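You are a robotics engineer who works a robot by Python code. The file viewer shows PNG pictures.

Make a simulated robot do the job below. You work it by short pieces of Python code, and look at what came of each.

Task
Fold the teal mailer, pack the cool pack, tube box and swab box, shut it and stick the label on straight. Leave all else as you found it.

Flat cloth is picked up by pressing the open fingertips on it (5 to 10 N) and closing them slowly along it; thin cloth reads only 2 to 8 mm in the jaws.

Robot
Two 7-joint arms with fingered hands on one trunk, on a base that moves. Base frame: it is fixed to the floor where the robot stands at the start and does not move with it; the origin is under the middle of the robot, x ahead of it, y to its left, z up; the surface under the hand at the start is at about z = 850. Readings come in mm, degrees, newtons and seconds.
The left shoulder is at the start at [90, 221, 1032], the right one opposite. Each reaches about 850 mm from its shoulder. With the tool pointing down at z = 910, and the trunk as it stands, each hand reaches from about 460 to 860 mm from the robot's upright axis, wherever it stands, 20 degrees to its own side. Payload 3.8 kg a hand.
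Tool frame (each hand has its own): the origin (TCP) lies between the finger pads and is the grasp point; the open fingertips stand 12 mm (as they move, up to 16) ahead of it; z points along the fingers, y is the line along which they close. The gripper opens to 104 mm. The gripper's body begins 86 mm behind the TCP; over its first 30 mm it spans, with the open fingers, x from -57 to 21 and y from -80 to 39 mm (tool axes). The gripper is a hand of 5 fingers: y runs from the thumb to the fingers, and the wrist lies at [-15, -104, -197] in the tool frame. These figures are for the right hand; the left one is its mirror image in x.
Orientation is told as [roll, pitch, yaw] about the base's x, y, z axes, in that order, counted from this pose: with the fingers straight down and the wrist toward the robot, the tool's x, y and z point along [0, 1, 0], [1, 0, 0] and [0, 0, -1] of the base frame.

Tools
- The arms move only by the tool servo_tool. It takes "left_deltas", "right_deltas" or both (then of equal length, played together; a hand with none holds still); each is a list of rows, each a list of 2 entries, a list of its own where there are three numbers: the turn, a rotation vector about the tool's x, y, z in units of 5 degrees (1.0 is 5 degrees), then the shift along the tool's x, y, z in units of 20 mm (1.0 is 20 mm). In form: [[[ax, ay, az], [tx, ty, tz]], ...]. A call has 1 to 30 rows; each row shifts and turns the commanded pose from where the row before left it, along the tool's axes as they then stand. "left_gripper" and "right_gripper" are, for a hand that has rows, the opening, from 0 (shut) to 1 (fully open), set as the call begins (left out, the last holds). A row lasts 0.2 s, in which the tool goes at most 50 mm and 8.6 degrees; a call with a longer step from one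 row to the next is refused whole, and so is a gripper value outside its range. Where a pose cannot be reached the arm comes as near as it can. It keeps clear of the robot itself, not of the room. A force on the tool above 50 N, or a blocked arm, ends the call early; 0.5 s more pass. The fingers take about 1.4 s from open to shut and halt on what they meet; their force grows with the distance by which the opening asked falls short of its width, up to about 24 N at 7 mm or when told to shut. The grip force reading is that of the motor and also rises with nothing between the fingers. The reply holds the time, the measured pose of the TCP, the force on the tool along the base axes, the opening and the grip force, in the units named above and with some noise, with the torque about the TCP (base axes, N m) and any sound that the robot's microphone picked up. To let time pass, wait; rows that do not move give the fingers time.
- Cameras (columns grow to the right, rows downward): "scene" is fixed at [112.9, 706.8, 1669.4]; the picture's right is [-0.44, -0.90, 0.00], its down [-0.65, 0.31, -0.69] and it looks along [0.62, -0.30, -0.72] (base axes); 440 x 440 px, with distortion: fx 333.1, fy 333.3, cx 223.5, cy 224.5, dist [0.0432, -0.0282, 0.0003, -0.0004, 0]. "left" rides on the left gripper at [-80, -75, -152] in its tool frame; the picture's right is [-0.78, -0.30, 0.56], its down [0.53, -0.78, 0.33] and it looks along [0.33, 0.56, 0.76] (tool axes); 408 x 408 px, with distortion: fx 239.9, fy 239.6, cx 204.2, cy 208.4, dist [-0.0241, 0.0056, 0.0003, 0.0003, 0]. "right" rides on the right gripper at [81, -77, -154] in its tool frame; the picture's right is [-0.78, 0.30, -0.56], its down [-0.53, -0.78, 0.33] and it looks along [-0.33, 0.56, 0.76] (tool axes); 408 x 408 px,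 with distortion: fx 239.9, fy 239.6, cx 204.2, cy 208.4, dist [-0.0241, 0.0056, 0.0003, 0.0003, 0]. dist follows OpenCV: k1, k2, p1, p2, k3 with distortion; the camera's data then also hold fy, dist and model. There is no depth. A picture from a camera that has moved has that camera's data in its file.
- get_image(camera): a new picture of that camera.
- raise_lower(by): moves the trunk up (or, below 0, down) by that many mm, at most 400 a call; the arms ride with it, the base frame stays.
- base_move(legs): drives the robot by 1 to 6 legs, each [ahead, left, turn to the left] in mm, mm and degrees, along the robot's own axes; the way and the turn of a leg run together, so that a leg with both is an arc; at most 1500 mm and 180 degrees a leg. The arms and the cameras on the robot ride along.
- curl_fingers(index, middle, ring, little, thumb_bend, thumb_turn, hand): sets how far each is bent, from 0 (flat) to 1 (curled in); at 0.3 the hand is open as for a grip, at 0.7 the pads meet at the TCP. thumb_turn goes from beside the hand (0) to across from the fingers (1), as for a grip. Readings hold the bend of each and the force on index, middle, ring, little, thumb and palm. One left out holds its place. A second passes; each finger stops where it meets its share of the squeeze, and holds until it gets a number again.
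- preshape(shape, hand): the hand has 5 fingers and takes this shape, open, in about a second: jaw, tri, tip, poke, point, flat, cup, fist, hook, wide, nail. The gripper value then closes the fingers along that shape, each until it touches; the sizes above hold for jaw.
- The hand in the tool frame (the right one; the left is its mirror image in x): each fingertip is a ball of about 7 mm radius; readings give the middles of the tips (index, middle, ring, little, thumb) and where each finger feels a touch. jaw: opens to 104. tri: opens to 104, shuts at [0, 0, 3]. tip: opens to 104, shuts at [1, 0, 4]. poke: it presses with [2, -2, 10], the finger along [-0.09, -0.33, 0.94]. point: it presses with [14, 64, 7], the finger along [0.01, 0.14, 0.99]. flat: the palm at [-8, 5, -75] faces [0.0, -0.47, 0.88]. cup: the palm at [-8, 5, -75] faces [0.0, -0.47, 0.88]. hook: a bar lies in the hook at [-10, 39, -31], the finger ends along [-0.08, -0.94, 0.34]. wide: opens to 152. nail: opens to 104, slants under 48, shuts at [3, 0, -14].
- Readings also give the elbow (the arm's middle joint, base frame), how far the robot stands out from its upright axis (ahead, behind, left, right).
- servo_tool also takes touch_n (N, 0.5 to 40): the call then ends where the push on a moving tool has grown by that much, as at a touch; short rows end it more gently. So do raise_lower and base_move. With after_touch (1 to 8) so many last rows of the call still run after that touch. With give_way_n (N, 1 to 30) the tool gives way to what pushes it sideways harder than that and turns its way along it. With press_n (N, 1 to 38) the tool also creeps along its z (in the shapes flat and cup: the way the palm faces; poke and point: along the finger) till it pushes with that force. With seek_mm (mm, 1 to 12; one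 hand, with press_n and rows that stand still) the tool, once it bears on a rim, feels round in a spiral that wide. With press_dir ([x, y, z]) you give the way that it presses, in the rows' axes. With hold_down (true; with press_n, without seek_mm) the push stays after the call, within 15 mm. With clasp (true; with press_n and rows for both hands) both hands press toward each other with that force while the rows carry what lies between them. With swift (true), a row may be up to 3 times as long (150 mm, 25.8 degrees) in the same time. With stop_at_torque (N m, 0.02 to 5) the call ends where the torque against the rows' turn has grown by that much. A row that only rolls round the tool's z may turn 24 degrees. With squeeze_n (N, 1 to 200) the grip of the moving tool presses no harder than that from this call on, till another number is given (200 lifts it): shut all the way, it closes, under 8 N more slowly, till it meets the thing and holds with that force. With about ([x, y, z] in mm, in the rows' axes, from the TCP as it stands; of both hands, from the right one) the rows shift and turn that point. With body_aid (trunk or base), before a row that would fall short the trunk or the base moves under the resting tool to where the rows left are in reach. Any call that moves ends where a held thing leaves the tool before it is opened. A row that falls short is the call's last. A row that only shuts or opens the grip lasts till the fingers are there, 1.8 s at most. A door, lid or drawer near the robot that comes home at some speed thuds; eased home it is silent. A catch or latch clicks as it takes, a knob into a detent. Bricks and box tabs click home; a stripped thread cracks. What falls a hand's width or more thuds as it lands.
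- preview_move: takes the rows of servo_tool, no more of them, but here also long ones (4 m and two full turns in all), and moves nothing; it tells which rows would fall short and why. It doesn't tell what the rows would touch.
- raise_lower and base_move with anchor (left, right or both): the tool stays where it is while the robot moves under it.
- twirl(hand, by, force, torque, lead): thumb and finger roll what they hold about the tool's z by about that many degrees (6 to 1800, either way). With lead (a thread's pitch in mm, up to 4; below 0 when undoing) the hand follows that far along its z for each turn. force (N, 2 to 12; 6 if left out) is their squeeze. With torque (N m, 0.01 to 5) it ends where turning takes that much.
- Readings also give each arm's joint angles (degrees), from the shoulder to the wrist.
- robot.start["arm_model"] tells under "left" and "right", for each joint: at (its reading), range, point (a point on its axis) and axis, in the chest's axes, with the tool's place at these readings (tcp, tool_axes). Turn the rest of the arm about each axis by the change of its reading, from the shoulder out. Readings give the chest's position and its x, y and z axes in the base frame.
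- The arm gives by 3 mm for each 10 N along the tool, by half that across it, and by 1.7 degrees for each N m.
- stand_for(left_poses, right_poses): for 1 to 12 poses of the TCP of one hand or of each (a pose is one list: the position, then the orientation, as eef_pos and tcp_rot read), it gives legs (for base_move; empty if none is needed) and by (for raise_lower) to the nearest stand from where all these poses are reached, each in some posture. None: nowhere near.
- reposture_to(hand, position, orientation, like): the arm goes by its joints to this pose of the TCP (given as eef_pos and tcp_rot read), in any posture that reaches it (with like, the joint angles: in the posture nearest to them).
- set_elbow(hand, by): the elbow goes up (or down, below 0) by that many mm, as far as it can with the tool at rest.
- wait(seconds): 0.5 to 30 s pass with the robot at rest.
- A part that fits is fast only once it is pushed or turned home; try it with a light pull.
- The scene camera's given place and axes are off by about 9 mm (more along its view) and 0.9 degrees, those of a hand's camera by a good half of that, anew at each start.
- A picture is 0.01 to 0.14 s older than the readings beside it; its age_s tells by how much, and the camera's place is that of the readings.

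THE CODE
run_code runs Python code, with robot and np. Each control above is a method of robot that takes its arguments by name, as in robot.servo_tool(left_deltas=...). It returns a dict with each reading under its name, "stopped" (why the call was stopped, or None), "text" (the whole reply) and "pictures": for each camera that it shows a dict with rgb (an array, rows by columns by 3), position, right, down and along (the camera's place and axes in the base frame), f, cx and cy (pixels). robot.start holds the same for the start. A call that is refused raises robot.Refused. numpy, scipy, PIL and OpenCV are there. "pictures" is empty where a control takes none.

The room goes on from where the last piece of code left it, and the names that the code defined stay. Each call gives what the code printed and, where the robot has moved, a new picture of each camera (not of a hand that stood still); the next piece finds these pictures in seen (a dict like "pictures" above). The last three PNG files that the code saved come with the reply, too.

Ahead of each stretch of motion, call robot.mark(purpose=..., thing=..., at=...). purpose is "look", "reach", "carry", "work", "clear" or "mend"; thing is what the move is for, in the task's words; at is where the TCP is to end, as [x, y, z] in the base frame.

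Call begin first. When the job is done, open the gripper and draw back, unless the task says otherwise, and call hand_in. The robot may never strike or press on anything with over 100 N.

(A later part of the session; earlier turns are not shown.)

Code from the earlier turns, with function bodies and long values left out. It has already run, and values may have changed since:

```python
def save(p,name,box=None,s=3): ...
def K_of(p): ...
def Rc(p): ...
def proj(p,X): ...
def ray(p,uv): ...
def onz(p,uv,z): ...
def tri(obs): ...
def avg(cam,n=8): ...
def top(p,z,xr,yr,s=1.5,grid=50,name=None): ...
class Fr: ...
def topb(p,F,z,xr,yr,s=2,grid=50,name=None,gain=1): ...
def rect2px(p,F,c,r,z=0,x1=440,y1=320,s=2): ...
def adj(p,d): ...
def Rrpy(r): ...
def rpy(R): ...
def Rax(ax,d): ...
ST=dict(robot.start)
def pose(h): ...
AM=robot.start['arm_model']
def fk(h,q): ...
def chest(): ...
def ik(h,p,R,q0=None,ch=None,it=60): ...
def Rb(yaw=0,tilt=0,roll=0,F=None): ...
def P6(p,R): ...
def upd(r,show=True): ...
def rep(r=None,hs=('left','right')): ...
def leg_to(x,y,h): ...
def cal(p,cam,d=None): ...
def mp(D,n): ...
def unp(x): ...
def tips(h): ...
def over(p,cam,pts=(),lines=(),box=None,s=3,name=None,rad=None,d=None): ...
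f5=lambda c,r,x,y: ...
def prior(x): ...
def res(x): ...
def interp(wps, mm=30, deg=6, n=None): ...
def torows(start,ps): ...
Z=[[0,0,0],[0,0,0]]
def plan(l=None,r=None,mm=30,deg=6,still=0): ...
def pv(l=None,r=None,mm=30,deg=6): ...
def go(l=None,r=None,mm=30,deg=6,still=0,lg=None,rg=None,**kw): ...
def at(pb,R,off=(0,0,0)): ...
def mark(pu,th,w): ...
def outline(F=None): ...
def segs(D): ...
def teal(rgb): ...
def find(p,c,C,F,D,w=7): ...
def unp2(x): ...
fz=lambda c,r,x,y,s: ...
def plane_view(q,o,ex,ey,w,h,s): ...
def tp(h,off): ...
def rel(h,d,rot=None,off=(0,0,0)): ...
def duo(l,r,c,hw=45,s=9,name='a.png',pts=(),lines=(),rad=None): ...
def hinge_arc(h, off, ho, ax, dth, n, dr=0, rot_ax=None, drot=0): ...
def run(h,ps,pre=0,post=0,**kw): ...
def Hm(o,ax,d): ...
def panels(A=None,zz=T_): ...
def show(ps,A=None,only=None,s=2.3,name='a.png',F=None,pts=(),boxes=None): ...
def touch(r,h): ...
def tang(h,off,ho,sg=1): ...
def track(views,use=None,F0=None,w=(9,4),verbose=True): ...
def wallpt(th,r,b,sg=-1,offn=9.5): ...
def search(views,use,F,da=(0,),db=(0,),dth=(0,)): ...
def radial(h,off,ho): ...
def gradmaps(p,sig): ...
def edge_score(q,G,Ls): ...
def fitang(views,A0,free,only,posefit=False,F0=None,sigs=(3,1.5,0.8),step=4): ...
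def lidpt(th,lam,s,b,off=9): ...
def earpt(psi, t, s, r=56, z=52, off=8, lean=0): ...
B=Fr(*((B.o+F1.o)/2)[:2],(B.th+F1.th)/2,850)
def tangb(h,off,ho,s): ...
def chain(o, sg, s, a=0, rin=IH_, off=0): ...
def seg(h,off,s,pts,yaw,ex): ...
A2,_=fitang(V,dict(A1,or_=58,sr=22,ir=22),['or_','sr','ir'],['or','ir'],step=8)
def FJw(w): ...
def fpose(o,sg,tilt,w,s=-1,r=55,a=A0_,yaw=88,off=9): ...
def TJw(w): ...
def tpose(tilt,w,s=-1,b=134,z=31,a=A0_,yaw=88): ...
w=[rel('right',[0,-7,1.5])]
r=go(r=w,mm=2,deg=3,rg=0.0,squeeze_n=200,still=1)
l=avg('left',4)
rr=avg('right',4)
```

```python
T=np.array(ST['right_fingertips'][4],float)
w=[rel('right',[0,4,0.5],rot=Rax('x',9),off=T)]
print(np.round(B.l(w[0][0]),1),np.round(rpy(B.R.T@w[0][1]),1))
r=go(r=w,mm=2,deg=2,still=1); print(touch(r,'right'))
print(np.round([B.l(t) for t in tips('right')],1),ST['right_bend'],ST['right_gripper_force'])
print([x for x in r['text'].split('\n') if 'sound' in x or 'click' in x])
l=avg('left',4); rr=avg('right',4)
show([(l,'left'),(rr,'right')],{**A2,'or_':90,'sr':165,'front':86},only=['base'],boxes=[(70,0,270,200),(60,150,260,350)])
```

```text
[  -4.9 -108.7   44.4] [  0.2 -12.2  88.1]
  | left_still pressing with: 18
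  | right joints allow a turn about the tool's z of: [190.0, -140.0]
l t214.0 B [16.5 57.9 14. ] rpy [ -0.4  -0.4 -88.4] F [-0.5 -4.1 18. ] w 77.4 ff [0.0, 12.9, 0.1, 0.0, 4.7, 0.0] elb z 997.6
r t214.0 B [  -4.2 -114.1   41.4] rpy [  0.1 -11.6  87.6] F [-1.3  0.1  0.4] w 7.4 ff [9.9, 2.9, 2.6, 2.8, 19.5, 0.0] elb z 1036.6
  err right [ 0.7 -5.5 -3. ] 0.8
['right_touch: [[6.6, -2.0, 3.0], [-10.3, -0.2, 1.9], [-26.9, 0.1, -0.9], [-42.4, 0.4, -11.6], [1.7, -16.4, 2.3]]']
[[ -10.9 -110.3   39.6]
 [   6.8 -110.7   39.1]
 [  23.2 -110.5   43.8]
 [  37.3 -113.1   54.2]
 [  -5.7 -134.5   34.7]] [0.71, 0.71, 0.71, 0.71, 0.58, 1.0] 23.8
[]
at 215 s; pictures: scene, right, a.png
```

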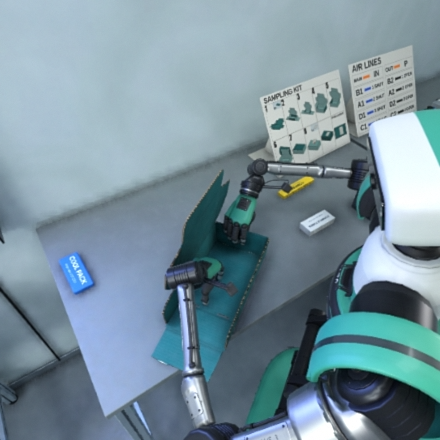

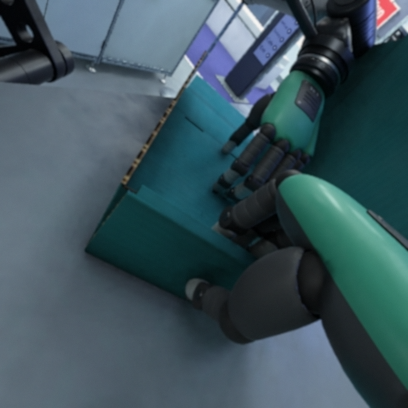

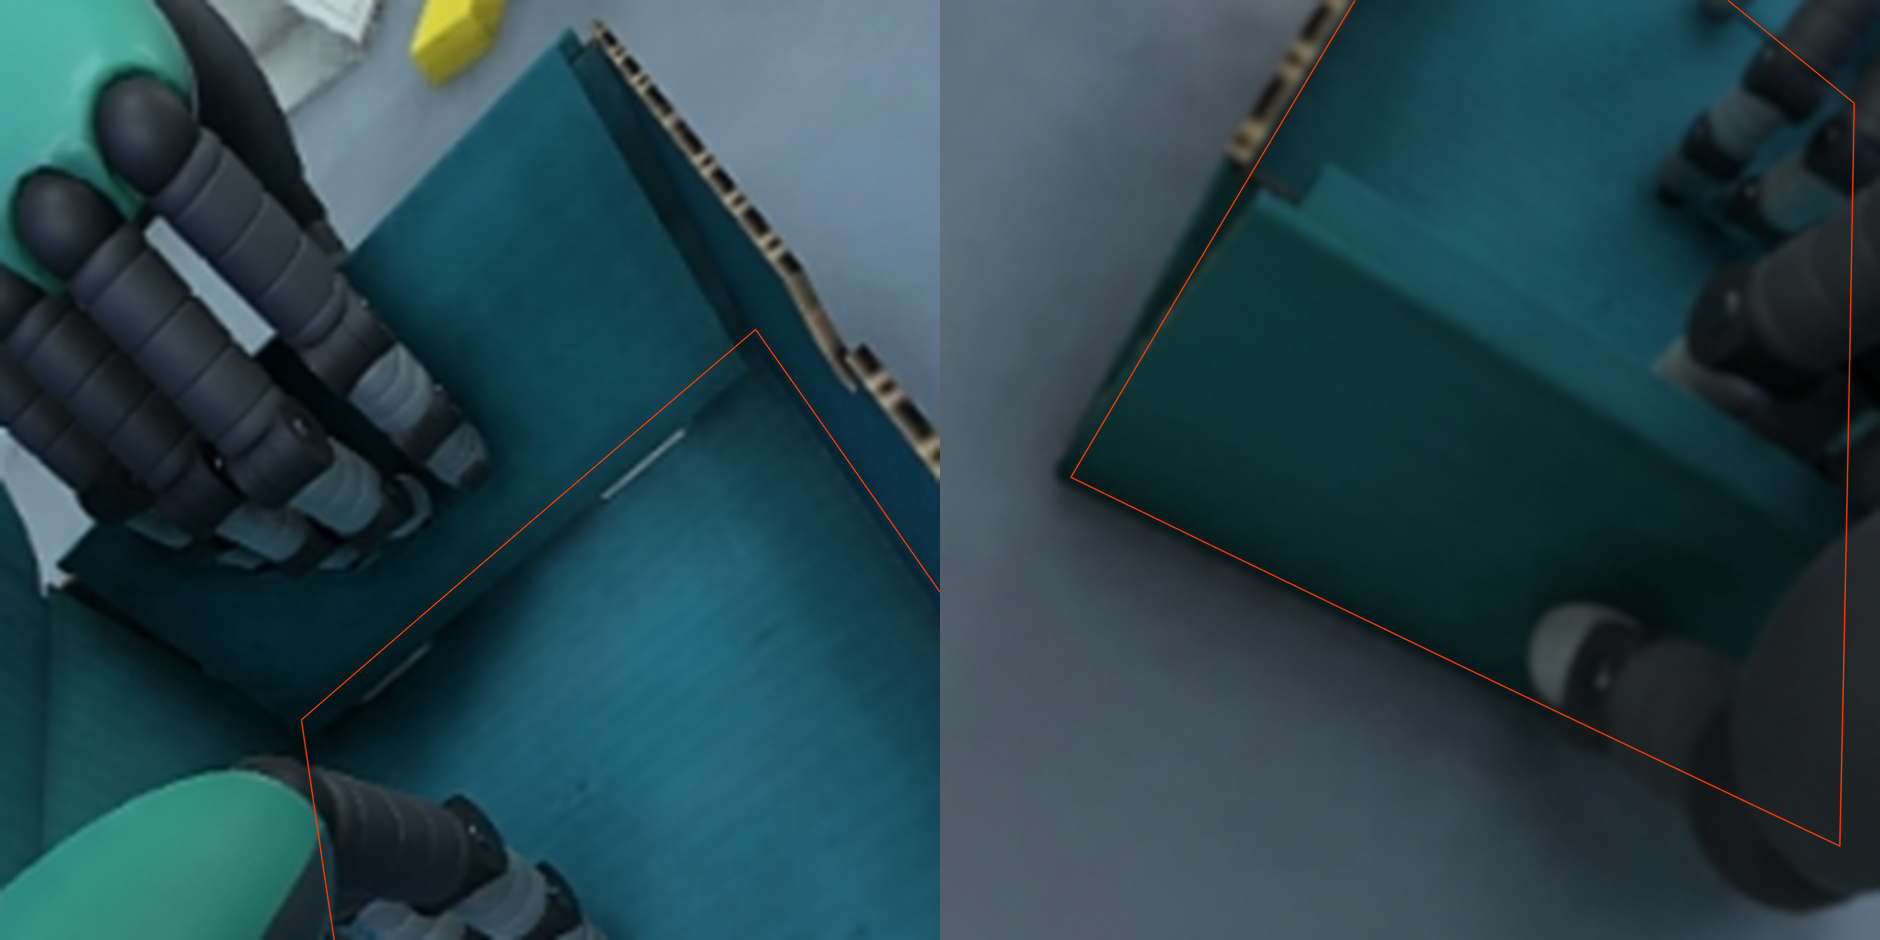

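```python
T=np.array(ST['right_fingertips'][4],float)
w=[rel('right',[0,0,0.5],rot=Rax('x',8),off=T)]
r=go(r=w,mm=2,deg=2,still=1); print(touch(r,'right'))
print(np.round([B.l(t) for t in tips('right')],1),ST['right_bend'],ST['right_gripper_force'])
print([x for x in r['text'].split('\n') if 'sound' in x or 'click' in x])
l=avg('left',4); rr=avg('right',4)
show([(l,'left'),(rr,'right')],{**A2,'or_':90,'sr':165,'front':86},only=['base'],boxes=[(70,0,270,200),(60,150,260,350)])
```

```text
| left_still pressing with: 18
  | right joints allow a turn about the tool's z of: [50.0, -130.0]
l t216.2 B [17.4 57.7 15. ] rpy [ -0.3  -0.6 -88.4] F [-0.5 -3.2 18.9] w 72.2 ff [0.0, 11.5, 0.1, 0.1, 7.1, 0.0] elb z 997.6
r t216.2 B [  -4.4 -113.9   44.3] rpy [  1.  -18.9  87.8] F [-1.   3.5 -2.6] w 0.9 ff [15.6, 3.5, 1.9, 6.6, 23.5, 0.0] elb z 1030.5
  err right [-0.2  1.3 -0.4] 1.0
['right_touch: [[6.9, 3.1, -21.4], [-11.2, -3.8, 1.0], [-27.7, -2.2, -2.5], [-42.8, 2.1, -13.2], [0.1, -14.5, 4.6]]']
[[  -9.6 -113.1   41.5]
 [   5.9 -111.8   41.2]
 [  23.  -111.5   46.2]
 [  38.6 -113.7   56.7]
 [  -5.8 -132.4   34.5]] [0.71, 0.72, 0.71, 0.71, 0.62, 1.0] 23.7
[]
at 216 s; pictures: scene, right, a.png
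```

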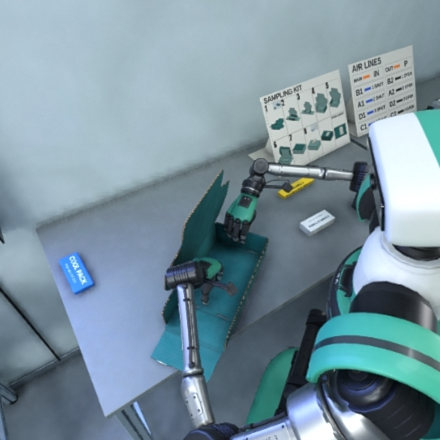

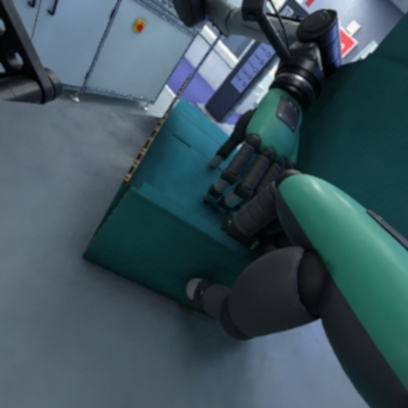

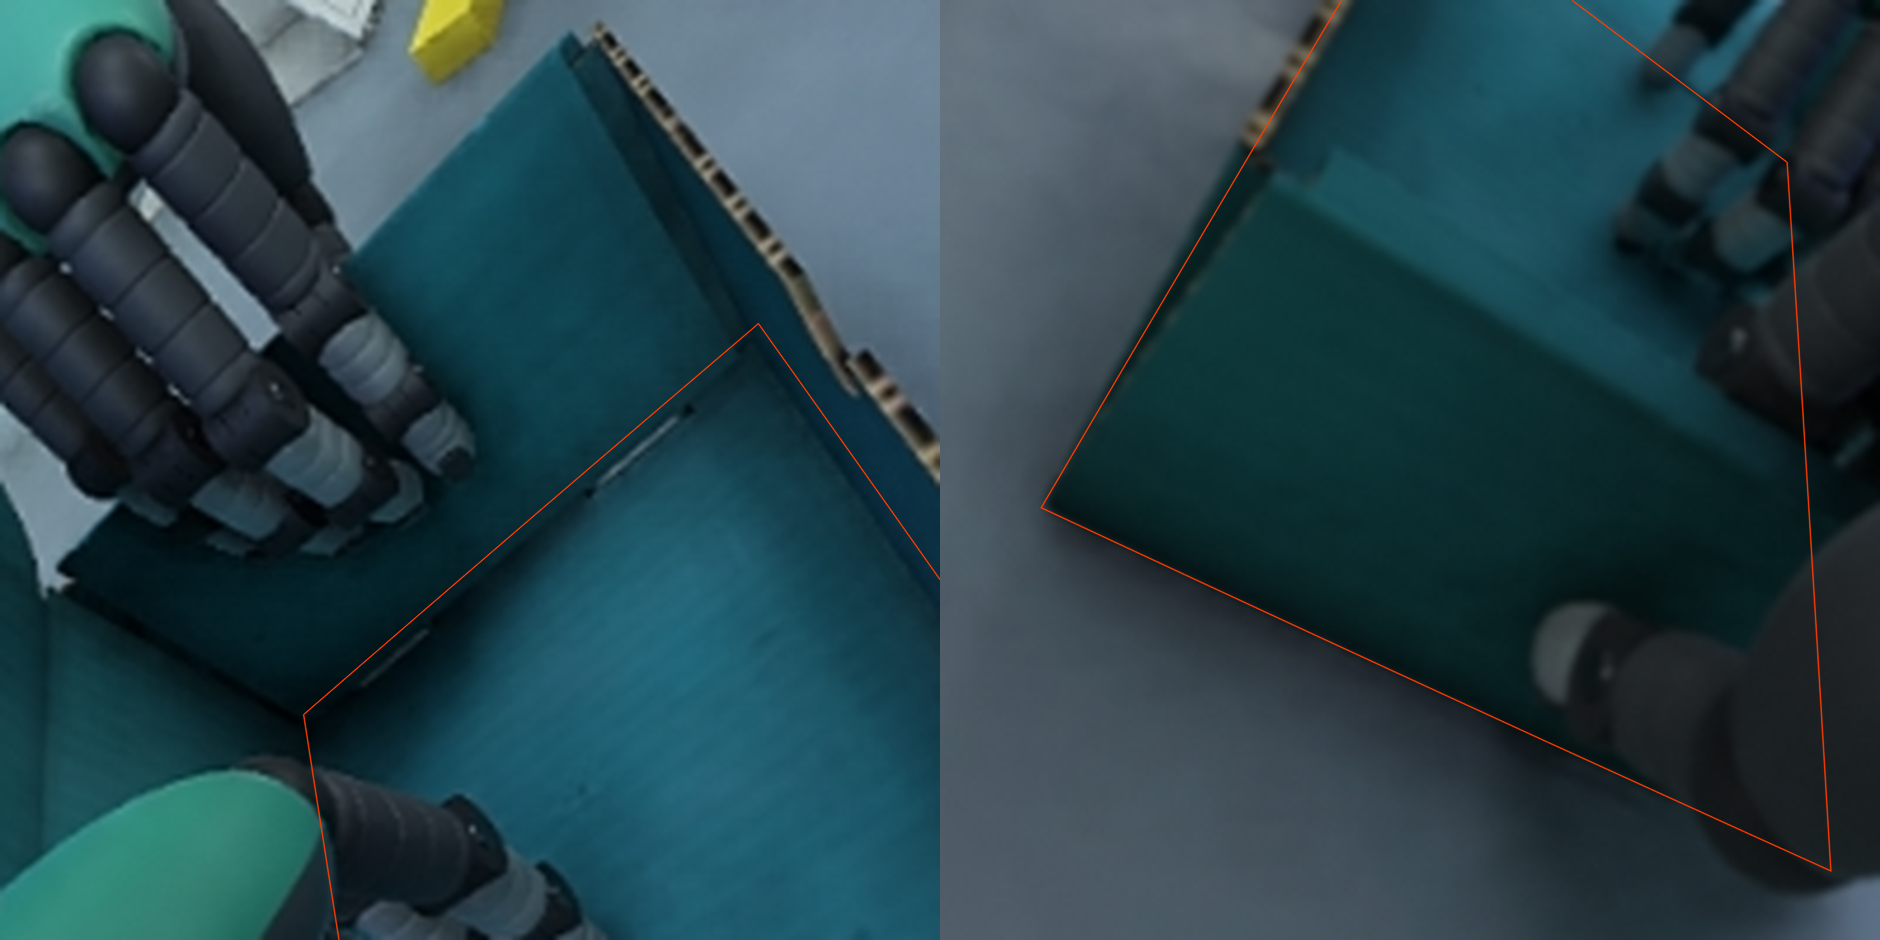

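```python
T=np.array(ST['right_fingertips'][4],float)
w=[rel('right',[0,0.5,-2.5],rot=Rax('x',-14),off=T)]
r=go(r=w,mm=2,deg=2.5,still=1); print(touch(r,'right'))
print(np.round([B.l(t) for t in tips('right')],1),ST['right_bend'],ST['right_gripper_force'])
print([x for x in r['text'].split('\n') if 'sound' in x or 'click' in x])
l=avg('left',4); rr=avg('right',4)
show([(l,'left'),(rr,'right')],{**A2,'or_':90,'sr':165,'front':86},only=[],boxes=[(70,0,270,200),(60,150,260,350)])
```

```text
| left_still pressing with: 18
  | right joints allow a turn about the tool's z of: [130.0, -140.0]
l t218.1 B [17.5 58.  14.8] rpy [ -0.2  -0.4 -88.1] F [ 0.5 -0.3 18.6] w 71.5 ff [0.0, 14.4, 0.1, 0.1, 3.4, 0.0] elb z 997.6
r t218.1 B [  -4.4 -112.1   40.6] rpy [ 0.  -5.7 88. ] F [-3.2 -1.   1.3] w 0.7 ff [12.6, 4.4, 1.7, 2.8, 22.6, 0.1] elb z 1045.0
  err right [ 0.  -0.5  3.6] 0.9
['right_touch: [[5.5, -5.5, 1.7], [-11.8, -5.0, 2.2], [-26.9, -3.7, -1.1], [-42.3, -1.7, -12.9], [1.1, -15.5, 2.0]]']
[[  -9.6 -112.    37.6]
 [   7.8 -112.2   38.4]
 [  22.6 -111.4   42.3]
 [  38.4 -112.9   52.8]
 [  -5.2 -130.7   35.1]] [0.71, 0.72, 0.72, 0.72, 0.62, 1.0] 24.2
[]
at 218 s; pictures: scene, right, a.png
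```

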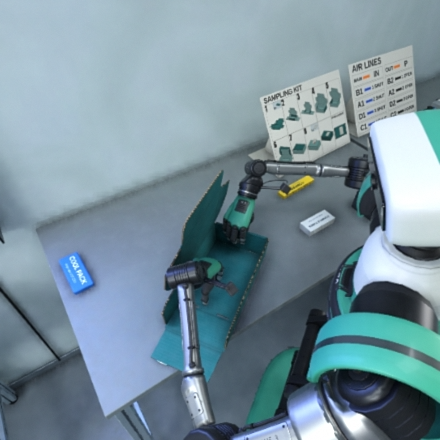

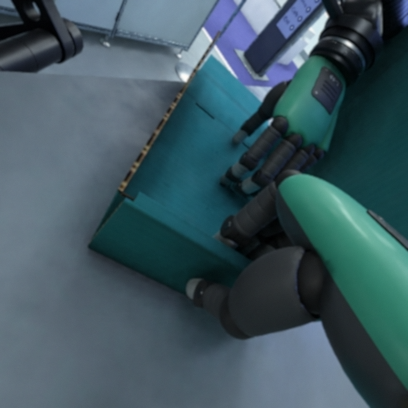

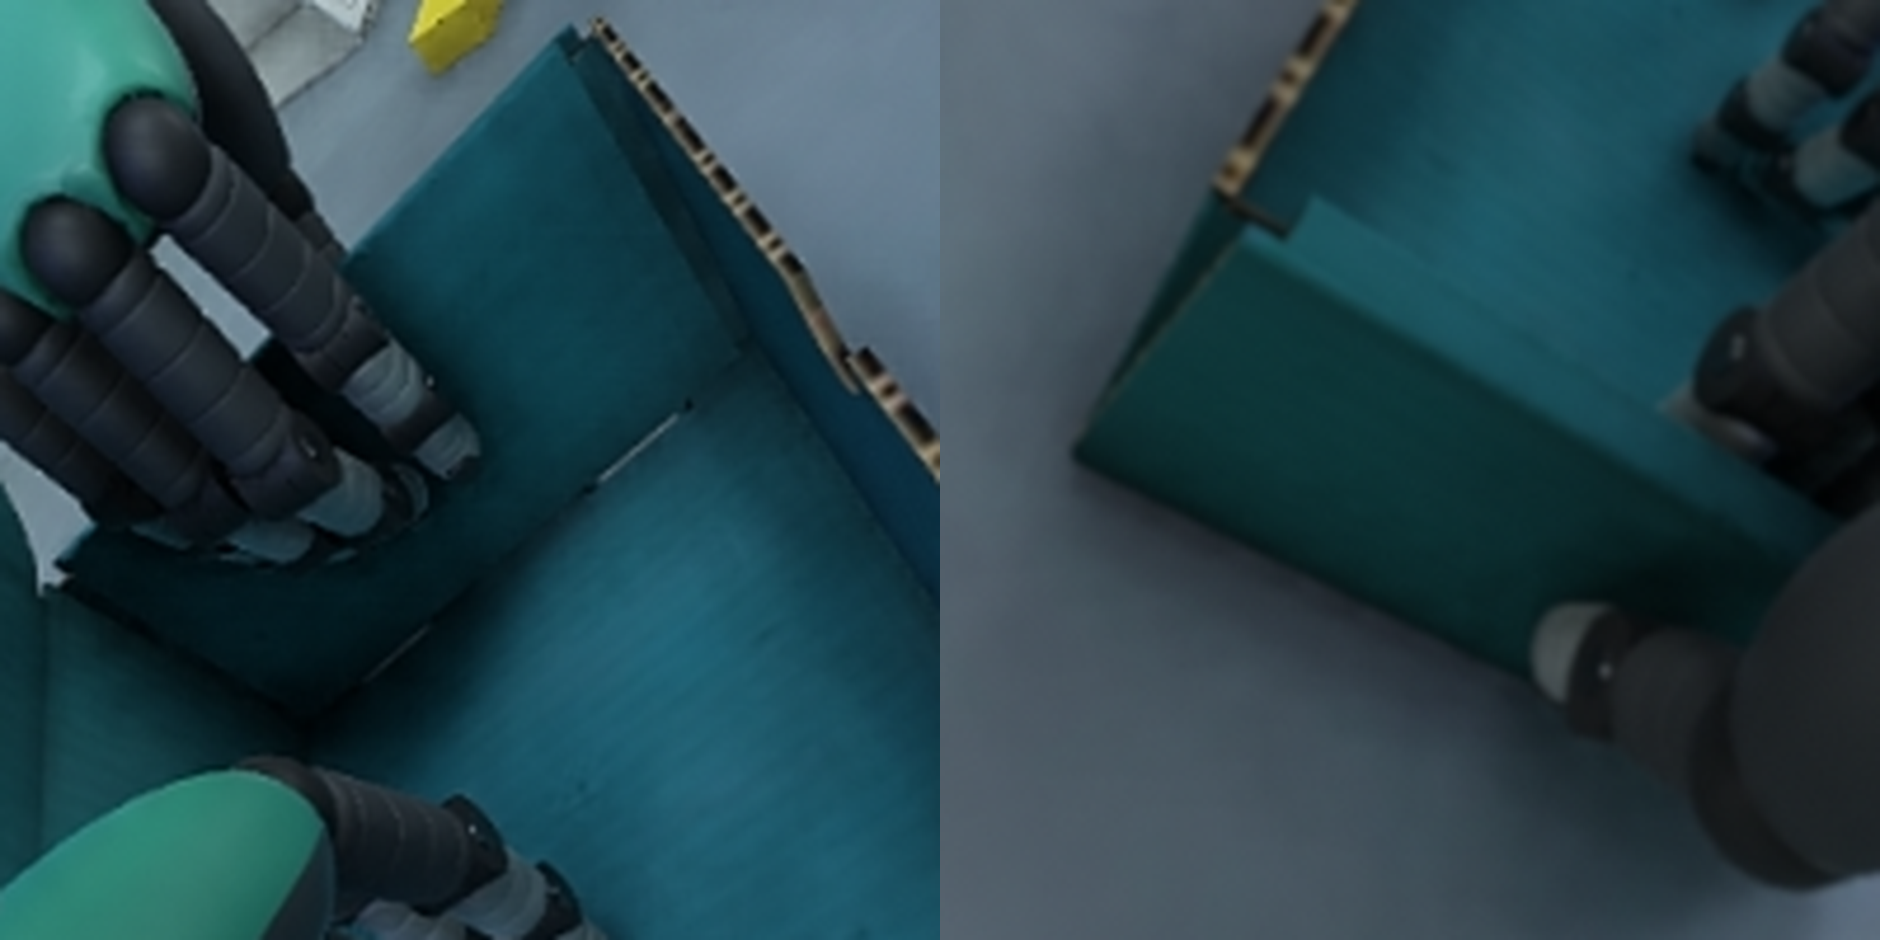

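```python
print(r['text'][-700:])
w=[rel('right',[0,-7,6])]
mark('clear','teal mailer',w[-1])
r=go(r=w,mm=3,rg=0.4,still=1); print(touch(r,'right'))
l=avg('left',6); rr=avg('right',6)
show([(l,'left'),(rr,'right')],{**A2,'or_':90,'sr':165,'front':86},only=[],boxes=[(70,0,270,200),(60,150,260,350)])
```

```text
r forces: [12.6, 4.4, 1.7, 2.8, 22.6, 0.1]
right_fingertips: [[5.2, -0.4, 3.0], [-12.2, 0.1, 2.2], [-27.0, 1.8, -1.5], [-42.8, 1.9, -12.1], [0.2, -19.1, 3.6]]
right_touch: [[5.5, -5.5, 1.7], [-11.8, -5.0, 2.2], [-26.9, -3.7, -1.1], [-42.3, -1.7, -12.9], [1.1, -15.5, 2.0]]
right_joint angles: [31.3, 58.7, -30.6, 111.3, 99.0, -74.7, -58.6]
right_elbow: [671.0, -34.4, 1045.0]
right joints allow a turn about the tool's z of: [130.0, -140.0]
trunk travel left (down, up): [-256.0, 201.0]
robot x, y, heading: [273.7, 236.4, 39.3]
stands out: [478.0, 331.0, 432.0, 542.0]
chest position: [275.5, 236.1, 1183.3]
chest axes: [[0.7704, 0.6288, -0.105], [-0.6323, 0.7747, 0.0003], [0.0816, 0.0662, 0.9945]]
  | left_still pressing with: 18
  | right joints allow a turn about the tool's z of: [190.0, -140.0]
  | heard: click, click
l t219.6 B [17.6 57.7 14.9] rpy [ -0.3  -0.5 -88.2] F [ 0.4 -1.6 18.1] w 71.4 ff [0.0, 14.3, 0.1, 0.0, 3.5, 0.1] elb z 996.3
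r t219.6 B [  -3.5 -119.3   46. ] rpy [ 0.1 -6.  87.7] F [ 0.8  0.3 -0.4] w 41.9 ff [0.1, 0.1, 0.0, 0.0, 0.0, 0.0] elb z 1043.2
  err right [ 0.9 -0.2 -0.6] 0.4
[]
at 220 s; pictures: scene, right, a.png
```

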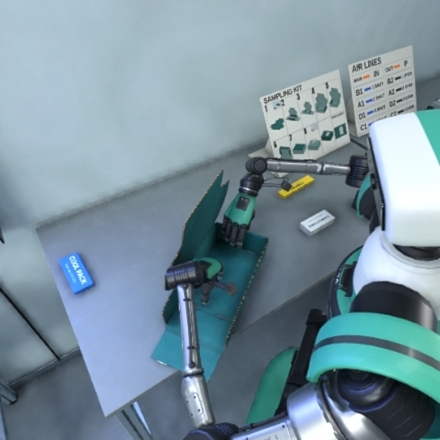

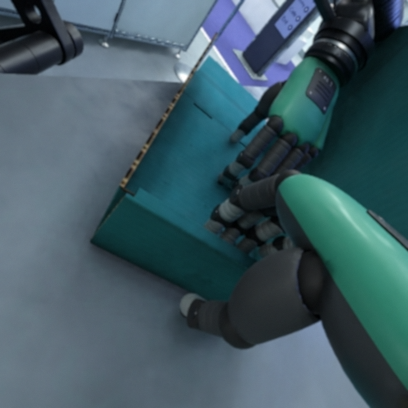

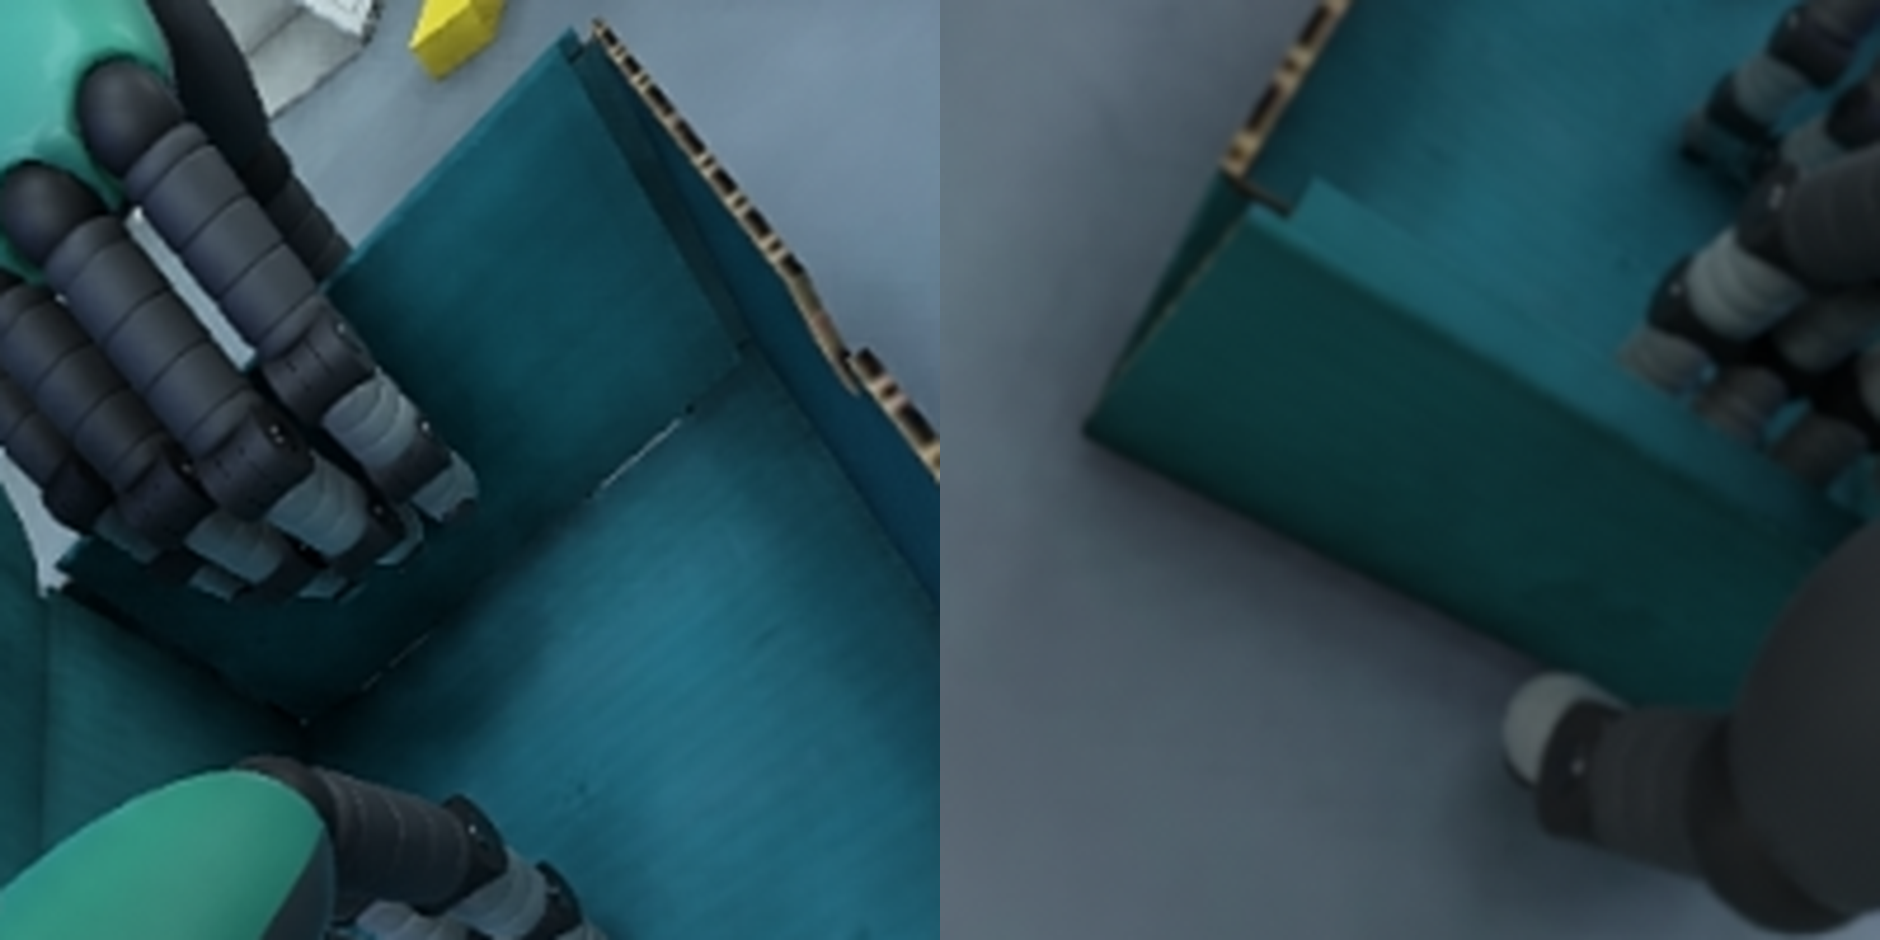

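```python
import linecache
fn=earpt.__code__.co_filename; print(fn)
ks=[k for k in linecache.cache if not k.endswith('.py') or k==fn or k[:6]==fn[:6]]
print(ks[:80])
```

```text
code55
['code0', 'code1', 'code2', 'code3', 'code4', 'code5', 'code6', 'code7', 'code8', 'code9', 'code10', 'code11', 'code12', 'code13', 'code14', 'code15', 'code16', 'code17', 'code18', 'code19', 'code20', 'code21', 'code22', 'code23', 'code24', 'code25', 'code26', 'code27', 'code28', 'code29', 'code30', 'code31', 'code32', 'code33', 'code34', 'code35', 'code36', 'code37', 'code38', 'code39', 'code40', 'code41', 'code42', 'code43', 'code44', 'code45', 'code46', 'code47', 'code48', 'code49', 'code50', 'code51', 'code52', 'code53', 'code54', 'code55', 'code56', 'code57', 'code58', 'code59', 'code60', 'code61', 'code62', 'code63', 'code64', 'code65', 'code66', 'code67', 'code68', 'code69', 'code70', 'code71', 'code72', 'code73', 'code74', 'code75', 'code76', 'code77', 'code78', 'code79']
at 220 s; pictures: none, as the robot has not moved
```

```python
L7=avg('left',3); R7=avg('right',3); S7=avg('scene',5); V=[(S7,'scene'),(L7,'left'),(R7,'right')]
A3=dict(front=86,back=86,lid=14,or_=90,sr=90,ir=90,efr=90,ebr=90)
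_,F1=fitang(V,A3,[],['il','ol','base','or'],posefit=True,sigs=(1.5,0.8),step=3)
A3,_=fitang(V,A3,['back','lid'],['back','lid','tuck','dl','dr','ebl'],F0=F1,step=5)
A3,_=fitang(V,A3,['front'],['front','efl'],F0=F1,step=5)
show([(S7,'scene'),(L7,'left')],A3,F=F1,name='b.png',boxes=[(120,150,350,400),(0,0,408,408)],only=['il','ol','base','or','front','efl','back','lid','tuck','dl','dr','ebl'])
print(F1.o,F1.th, AM['left']['range'])
```

```text
{} [0.4 2.5 0. ] -0.16
{'back': 87.1, 'lid': 11.7} [0. 0. 0.] 0.0
{'front': 87.7} [0. 0. 0.] 0.0
[624.34917172 441.97808029 850.        ] 41.69476671695028 [[-66.0, 170.0], [-23.0, 147.0], [-147.0, 147.0], [2.0, 144.0], [-164.0, 164.0], [-115.0, 115.0], [-172.0, 172.0]]
at 220 s; pictures: b.png
```

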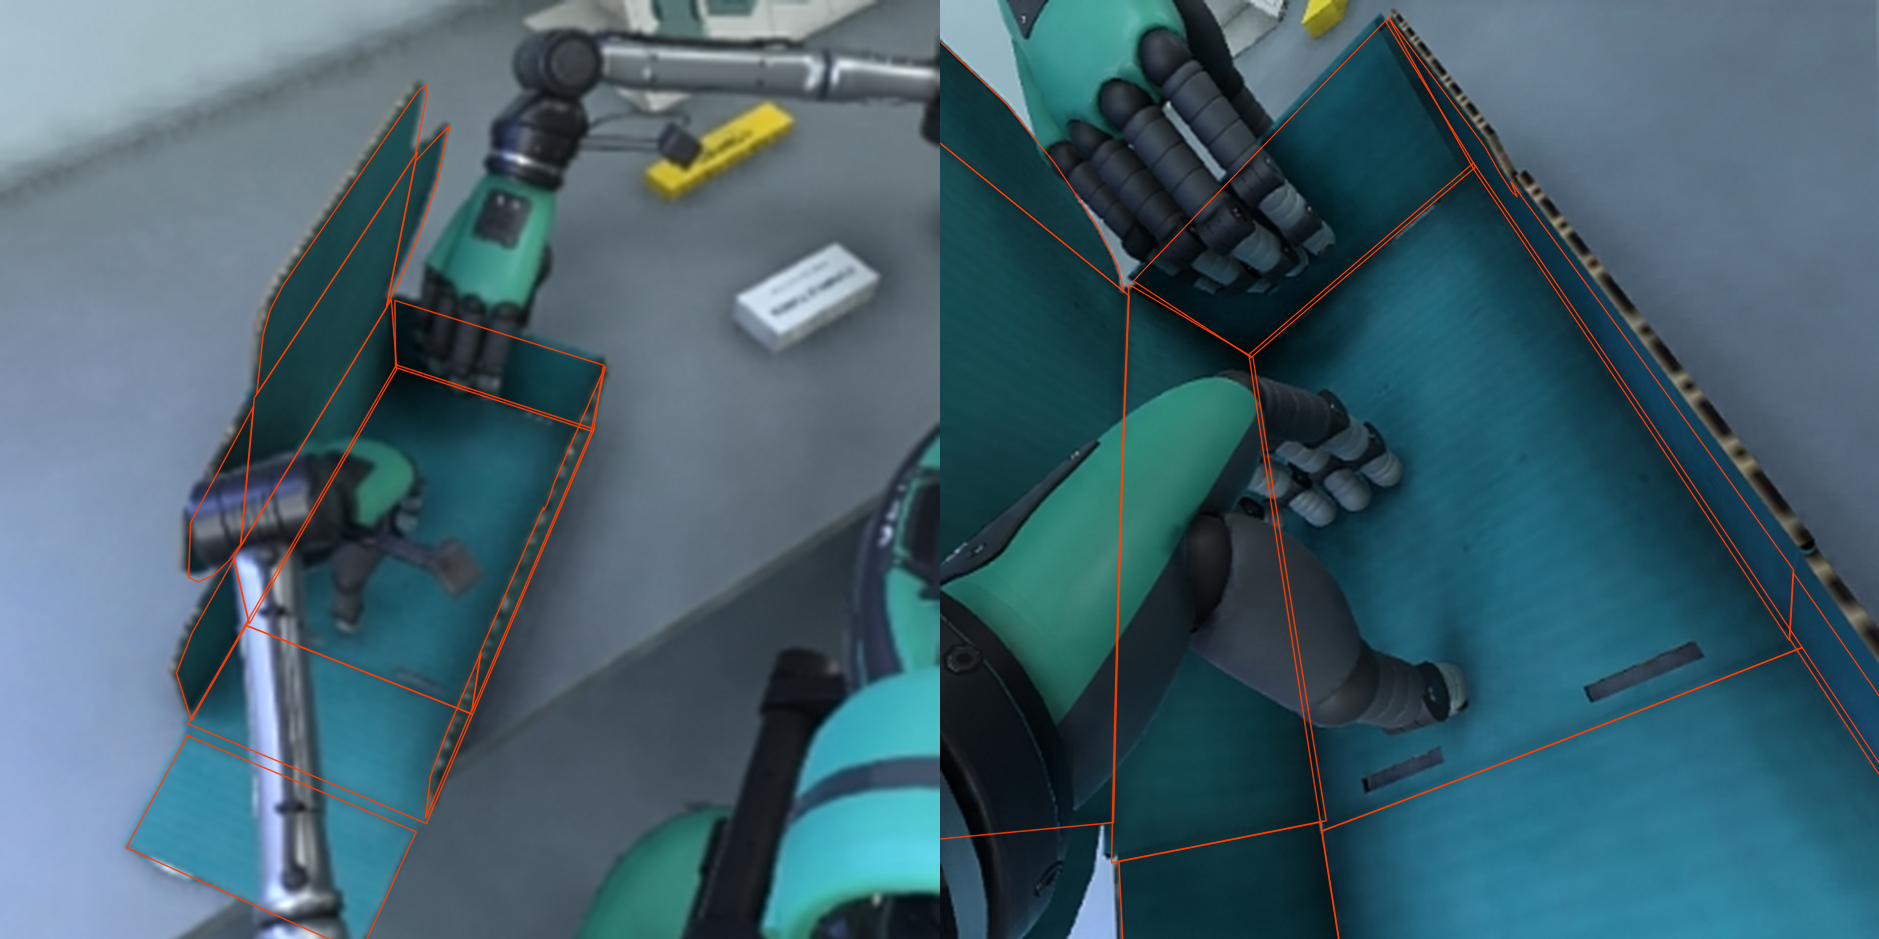

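```python
B=F1
def chest_at(x,y,h,dz=0):
    x0,y0,h0=ST['robot x, y, heading']; cp,cR=chest(); Rz=Rax('z',h-h0)
    return (np.array([x,y,dz])+Rz@(cp-[x0,y0,0]),Rz@cR)
def simarm(h,ws,ch=None,q0=None,verbose=False):
    q=np.array(ST[h+'_joint angles'] if q0 is None else q0,float); rg=np.array(AM[h]['range']); out=[]
    for w in ws:
        q,e,pts=ik(h,*w,q0=q,ch=ch); m=np.minimum(q-rg[:,0],rg[:,1]-q)
        out.append((round(e),int(m.min()),int(m.argmin())+1))
        if verbose: print(np.round(q),round(e,1),'elb',np.round(B.l(pts[3])),'wr',np.round(B.l(pts[5])))
    return out
FIL=np.array([-12,96,-24.])
Re=Rb(-92,21)
WbL=[at([40,215,70],Re,FIL),at([108,215,56],Re,FIL),at([104,181,54],Re,FIL)]+[at(earpt(ps,1,1),Re,FIL) for ps in (0,60,123)]
WfL=[at([-40,218,56],Rb(-75,5),FIL),at([-108,215,40],Rb(-55,-12),FIL)]+[at(earpt(ps,-1,1,r=63,z=25),Rb(-55-35*min(ps,100)/100,-12),FIL) for ps in (5,60,125)]
WsL=[at([-45,275,-12],Rb(-80,45),TJw(104)),at([-30,200,70],Rb(-85,35),TJw(104))]
WpL=[fpose(62,56,44,104,s=1),fpose(90,90,41,78,s=1),tpose(0,12,s=1)]
for st in [(273.7,236.4,39.3),(230,200,39.3),(230,200,25),(220,240,15),(200,260,10),(180,300,7),(248,108,7),(250,180,15)]:
    ch=chest_at(*st); print(st,np.round(B.l([st[0],st[1],850]))[:2])
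    print('  ',simarm('left',WbL+WfL+WsL+WpL,ch))
    print('  R',simarm('right',[at([10,-45,14],Rb(88,0))],ch))
```

```text
(273.7, 236.4, 39.3) [-399.   80.]
   [(0, 38, 6), (0, 31, 6), (0, 34, 6), (0, 36, 6), (0, 44, 6), (0, 47, 4), (0, 17, 4), (39, 1, 4), (23, 1, 2), (0, 1, 2), (0, 1, 2), (0, 4, 5), (0, 20, 4), (0, 18, 5), (0, 31, 4), (0, 26, 4)]
  R [(0, 34, 4)]
(230, 200, 39.3) [-455.   82.]
   [(0, 31, 6), (0, 25, 6), (0, 29, 6), (0, 30, 6), (0, 37, 6), (0, 43, 6), (0, 27, 4), (5, 1, 4), (0, 4, 4), (0, 26, 4), (0, 25, 6), (0, 40, 5), (0, 32, 4), (0, 41, 5), (0, 44, 4), (0, 39, 4)]
  R [(0, 36, 6)]
(230, 200, 25) [-455.   82.]
   [(0, 29, 5), (0, 32, 6), (0, 37, 6), (0, 39, 6), (0, 37, 5), (0, 44, 5), (0, 1, 5), (32, 1, 4), (17, 1, 4), (0, 6, 5), (0, 6, 2), (19, 1, 3), (0, 5, 5), (21, 1, 3), (0, 1, 5), (0, 27, 4)]
  R [(0, 32, 6)]
(220, 240, 15) [-436.  118.]
   [(0, 1, 5), (0, 3, 5), (0, 5, 5), (0, 4, 5), (0, 3, 5), (0, 10, 5), (0, 8, 4), (65, 1, 4), (51, 1, 4), (0, 5, 4), (0, 6, 5), (0, 1, 5), (0, 10, 5), (0, 1, 5), (20, 1, 3), (0, 16, 4)]
  R [(0, 29, 6)]
(200, 260, 10) [-438.  146.]
   [(0, 1, 5), (0, 1, 5), (0, 1, 5), (0, 2, 5), (0, 5, 5), (0, 8, 5), (0, 5, 4), (77, 1, 4), (61, 1, 4), (0, 2, 4), (0, 5, 5), (0, 1, 5), (0, 8, 4), (0, 1, 5), (15, 1, 3), (0, 14, 4)]
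  R [(0, 27, 6)]
(180, 300, 7) [-426.  190.]
   [(0, 1, 5), (0, 1, 5), (0, 2, 5), (0, 2, 5), (0, 5, 5), (0, 9, 5), (6, 1, 4), (95, 1, 4), (75, 1, 4), (8, 1, 4), (0, 1, 5), (0, 1, 5), (0, 3, 4), (0, 1, 5), (22, 1, 3), (0, 13, 4)]
  R [(0, 25, 6)]
(248, 108, 7) [-503.    1.]
   [(0, 1, 5), (22, 1, 3), (16, 1, 3), (10, 1, 3), (0, 9, 3), (0, 8, 3), (0, 8, 2), (14, 1, 2), (0, 1, 5), (0, 5, 5), (0, 13, 5), (0, 1, 5), (0, 7, 5), (0, 1, 5), (0, 1, 5), (0, 25, 4)]
  R [(13, 1, 2)]
(250, 180, 15) [-454.   53.]
   [(0, 1, 5), (0, 1, 5), (0, 2, 5), (0, 1, 5), (0, 1, 5), (0, 4, 5), (0, 14, 5), (37, 1, 2), (24, 1, 4), (0, 5, 5), (0, 9, 5), (0, 1, 5), (0, 9, 5), (0, 1, 5), (3, 1, 3), (0, 18, 4)]
  R [(0, 24, 2)]
at 220 s; pictures: none, as the robot has not moved
```

```python
wr=[at([-12,-121,80],Rb(88,3)),at([-20,-112,108],Rb(88,0)),at([-20,-62,106],Rb(88,0)),at([-14,-46,60],Rb(88,0,2)),at([10,-45,24],Rb(88,0,8))]
wl=[rel('left',[-3,3,30]),at([8,130,70],Rb(-89,4)),at([15,225,85],Rb(-90,14)),at([50,305,62],Rb(-92,21))]
pv(wl,wr)
mark('reach','teal mailer',wr[-1])
r=go(wl,wr,mm=24,deg=6,rg=0.6)
r=upd(robot.base_move(legs=[[-70,0,0]],anchor='both'))
r=upd(robot.curl_fingers(hand='left',index=0.0,middle=0.95,ring=0.95,little=0.95,thumb_turn=0.0,thumb_bend=0.2),False)
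R_=pose('right')[1]
r=upd(robot.servo_tool(right_deltas=[Z]*7,press_n=18,hold_down=True,press_dir=[float(v) for v in R_.T@[0,0,-1]])); print(touch(r,'right'))
print(ST['left_fingertips'],ST['left_joint angles'],ST['right_joint angles'],ST['robot x, y, heading'])
L7=avg('left',3); R7=avg('right',3); S7=avg('scene',5); V=[(S7,'scene'),(L7,'left'),(R7,'right')]
_,F1=fitang(V,A3,[],['il','ol','base','or'],posefit=True,sigs=(1.5,0.8),step=3)
A3,_=fitang(V,dict(A3,lid=0),['back','lid'],['back','lid','tuck','dl','dr','ebl'],F0=F1,step=6)
A3,_=fitang(V,A3,['front'],['front','efl'],F0=F1,step=5)
ON=['il','ol','base','or','front','efl','back','lid','tuck','dl','dr','ebl']
show([(S7,'scene'),(R7,'right')],A3,F=F1,name='b.png',boxes=[(120,150,350,400),(0,0,408,408)],only=ON)
show([(L7,'left')],A3,F=F1,name='a.png',only=ON)
```

```text
every row is in reach
left fingertips at the last pose, as now bent (base frame): [[479.0, 668.0, 917.0], [491.0, 680.0, 917.0], [504.0, 691.0, 920.0], [513.0, 703.0, 933.0], [430.0, 736.0, 888.0]]
right fingertips at the last pose, as now bent (base frame): [[639.0, 433.0, 871.0], [652.0, 443.0, 869.0], [664.0, 453.0, 870.0], [675.0, 466.0, 880.0], [680.0, 391.0, 871.0]]
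  | left joints allow a turn about the tool's z of: [110.0, -60.0]
  | right joints allow a turn about the tool's z of: [190.0, -140.0]
l t223.2 B [ 48.9 309.   57.8] rpy [ -0.9 -19.9 -91.5] F [-0.9  0.  -0.1] w 72.6 ff [0.0, 0.0, 0.0, 0.0, 0.0, 0.0] elb z 1049.1
r t223.2 B [ 10.  -43.9  23.2] rpy [ 7.9 -0.1 87.9] F [-1.1 -0.3 -0.3] w 61.6 ff [0.0, 0.1, 0.0, 0.0, 0.0, 0.0] elb z 1011.2
  err left [-1.1  4.  -4.2] 1.4
  err right [ 0.   1.1 -0.8] 0.2
l t225.3 B [ 52.6 310.5  56.9] rpy [ -0.9 -19.9 -91.5] F [-0.5 -1.  -0.7] w 72.6 ff [0.1, 0.0, 0.0, 0.0, 0.1, 0.0] elb z 1037.9
r t225.3 B [  9.4 -44.7  21.2] rpy [ 8.  -0.1 88. ] F [ 0.2 -0.7  0.2] w 61.6 ff [0.0, 0.0, 0.0, 0.1, 0.1, 0.1] elb z 1021.6
  | left_mean force: [0.05, 0.11, 0.03]
  | right_mean force: [-0.17, -0.73, 13.46]
  | right_still pressing with: 18
  | right joints allow a turn about the tool's z of: [130.0, -120.0]
l t228.5 B [ 49.2 310.3  57.9] rpy [ -0.6 -19.7 -91.7] F [ 0.3 -0.4  0.7] w 153.4 ff [0.0, 0.0, 0.1, 0.0, 0.0, 0.0] elb z 1037.9
r t228.5 B [  9.5 -42.6  15.6] rpy [ 7.3 -0.9 87.9] F [-1.9 -0.5 19.5] w 64.6 ff [0.0, 13.1, 0.0, 0.0, 6.3, 0.0] elb z 1013.9
['right_touch: [-, [-14.6, 35.8, 11.4], -, -, [-4.8, -42.6, 12.0]]']
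[[-11.4, 88.8, -17.9], [9.6, -12.7, -46.3], [23.1, -18.0, -49.1], [33.1, -16.1, -31.1], [-95.3, -51.0, -50.1]] [45.6, 47.7, -29.6, 73.5, 110.9, -88.2, -80.1] [51.1, 33.7, -44.1, 84.9, 87.1, -84.7, -53.9] [225.4, 193.4, 39.0]
{} [-1.2 -8.7  0. ] 1.92
{'back': 90.4, 'lid': 4.0} [0. 0. 0.] 0.0
{'front': 97.6} [0. 0. 0.] 0.0
at 228 s; pictures: scene, right, left, b.png, a.png
```

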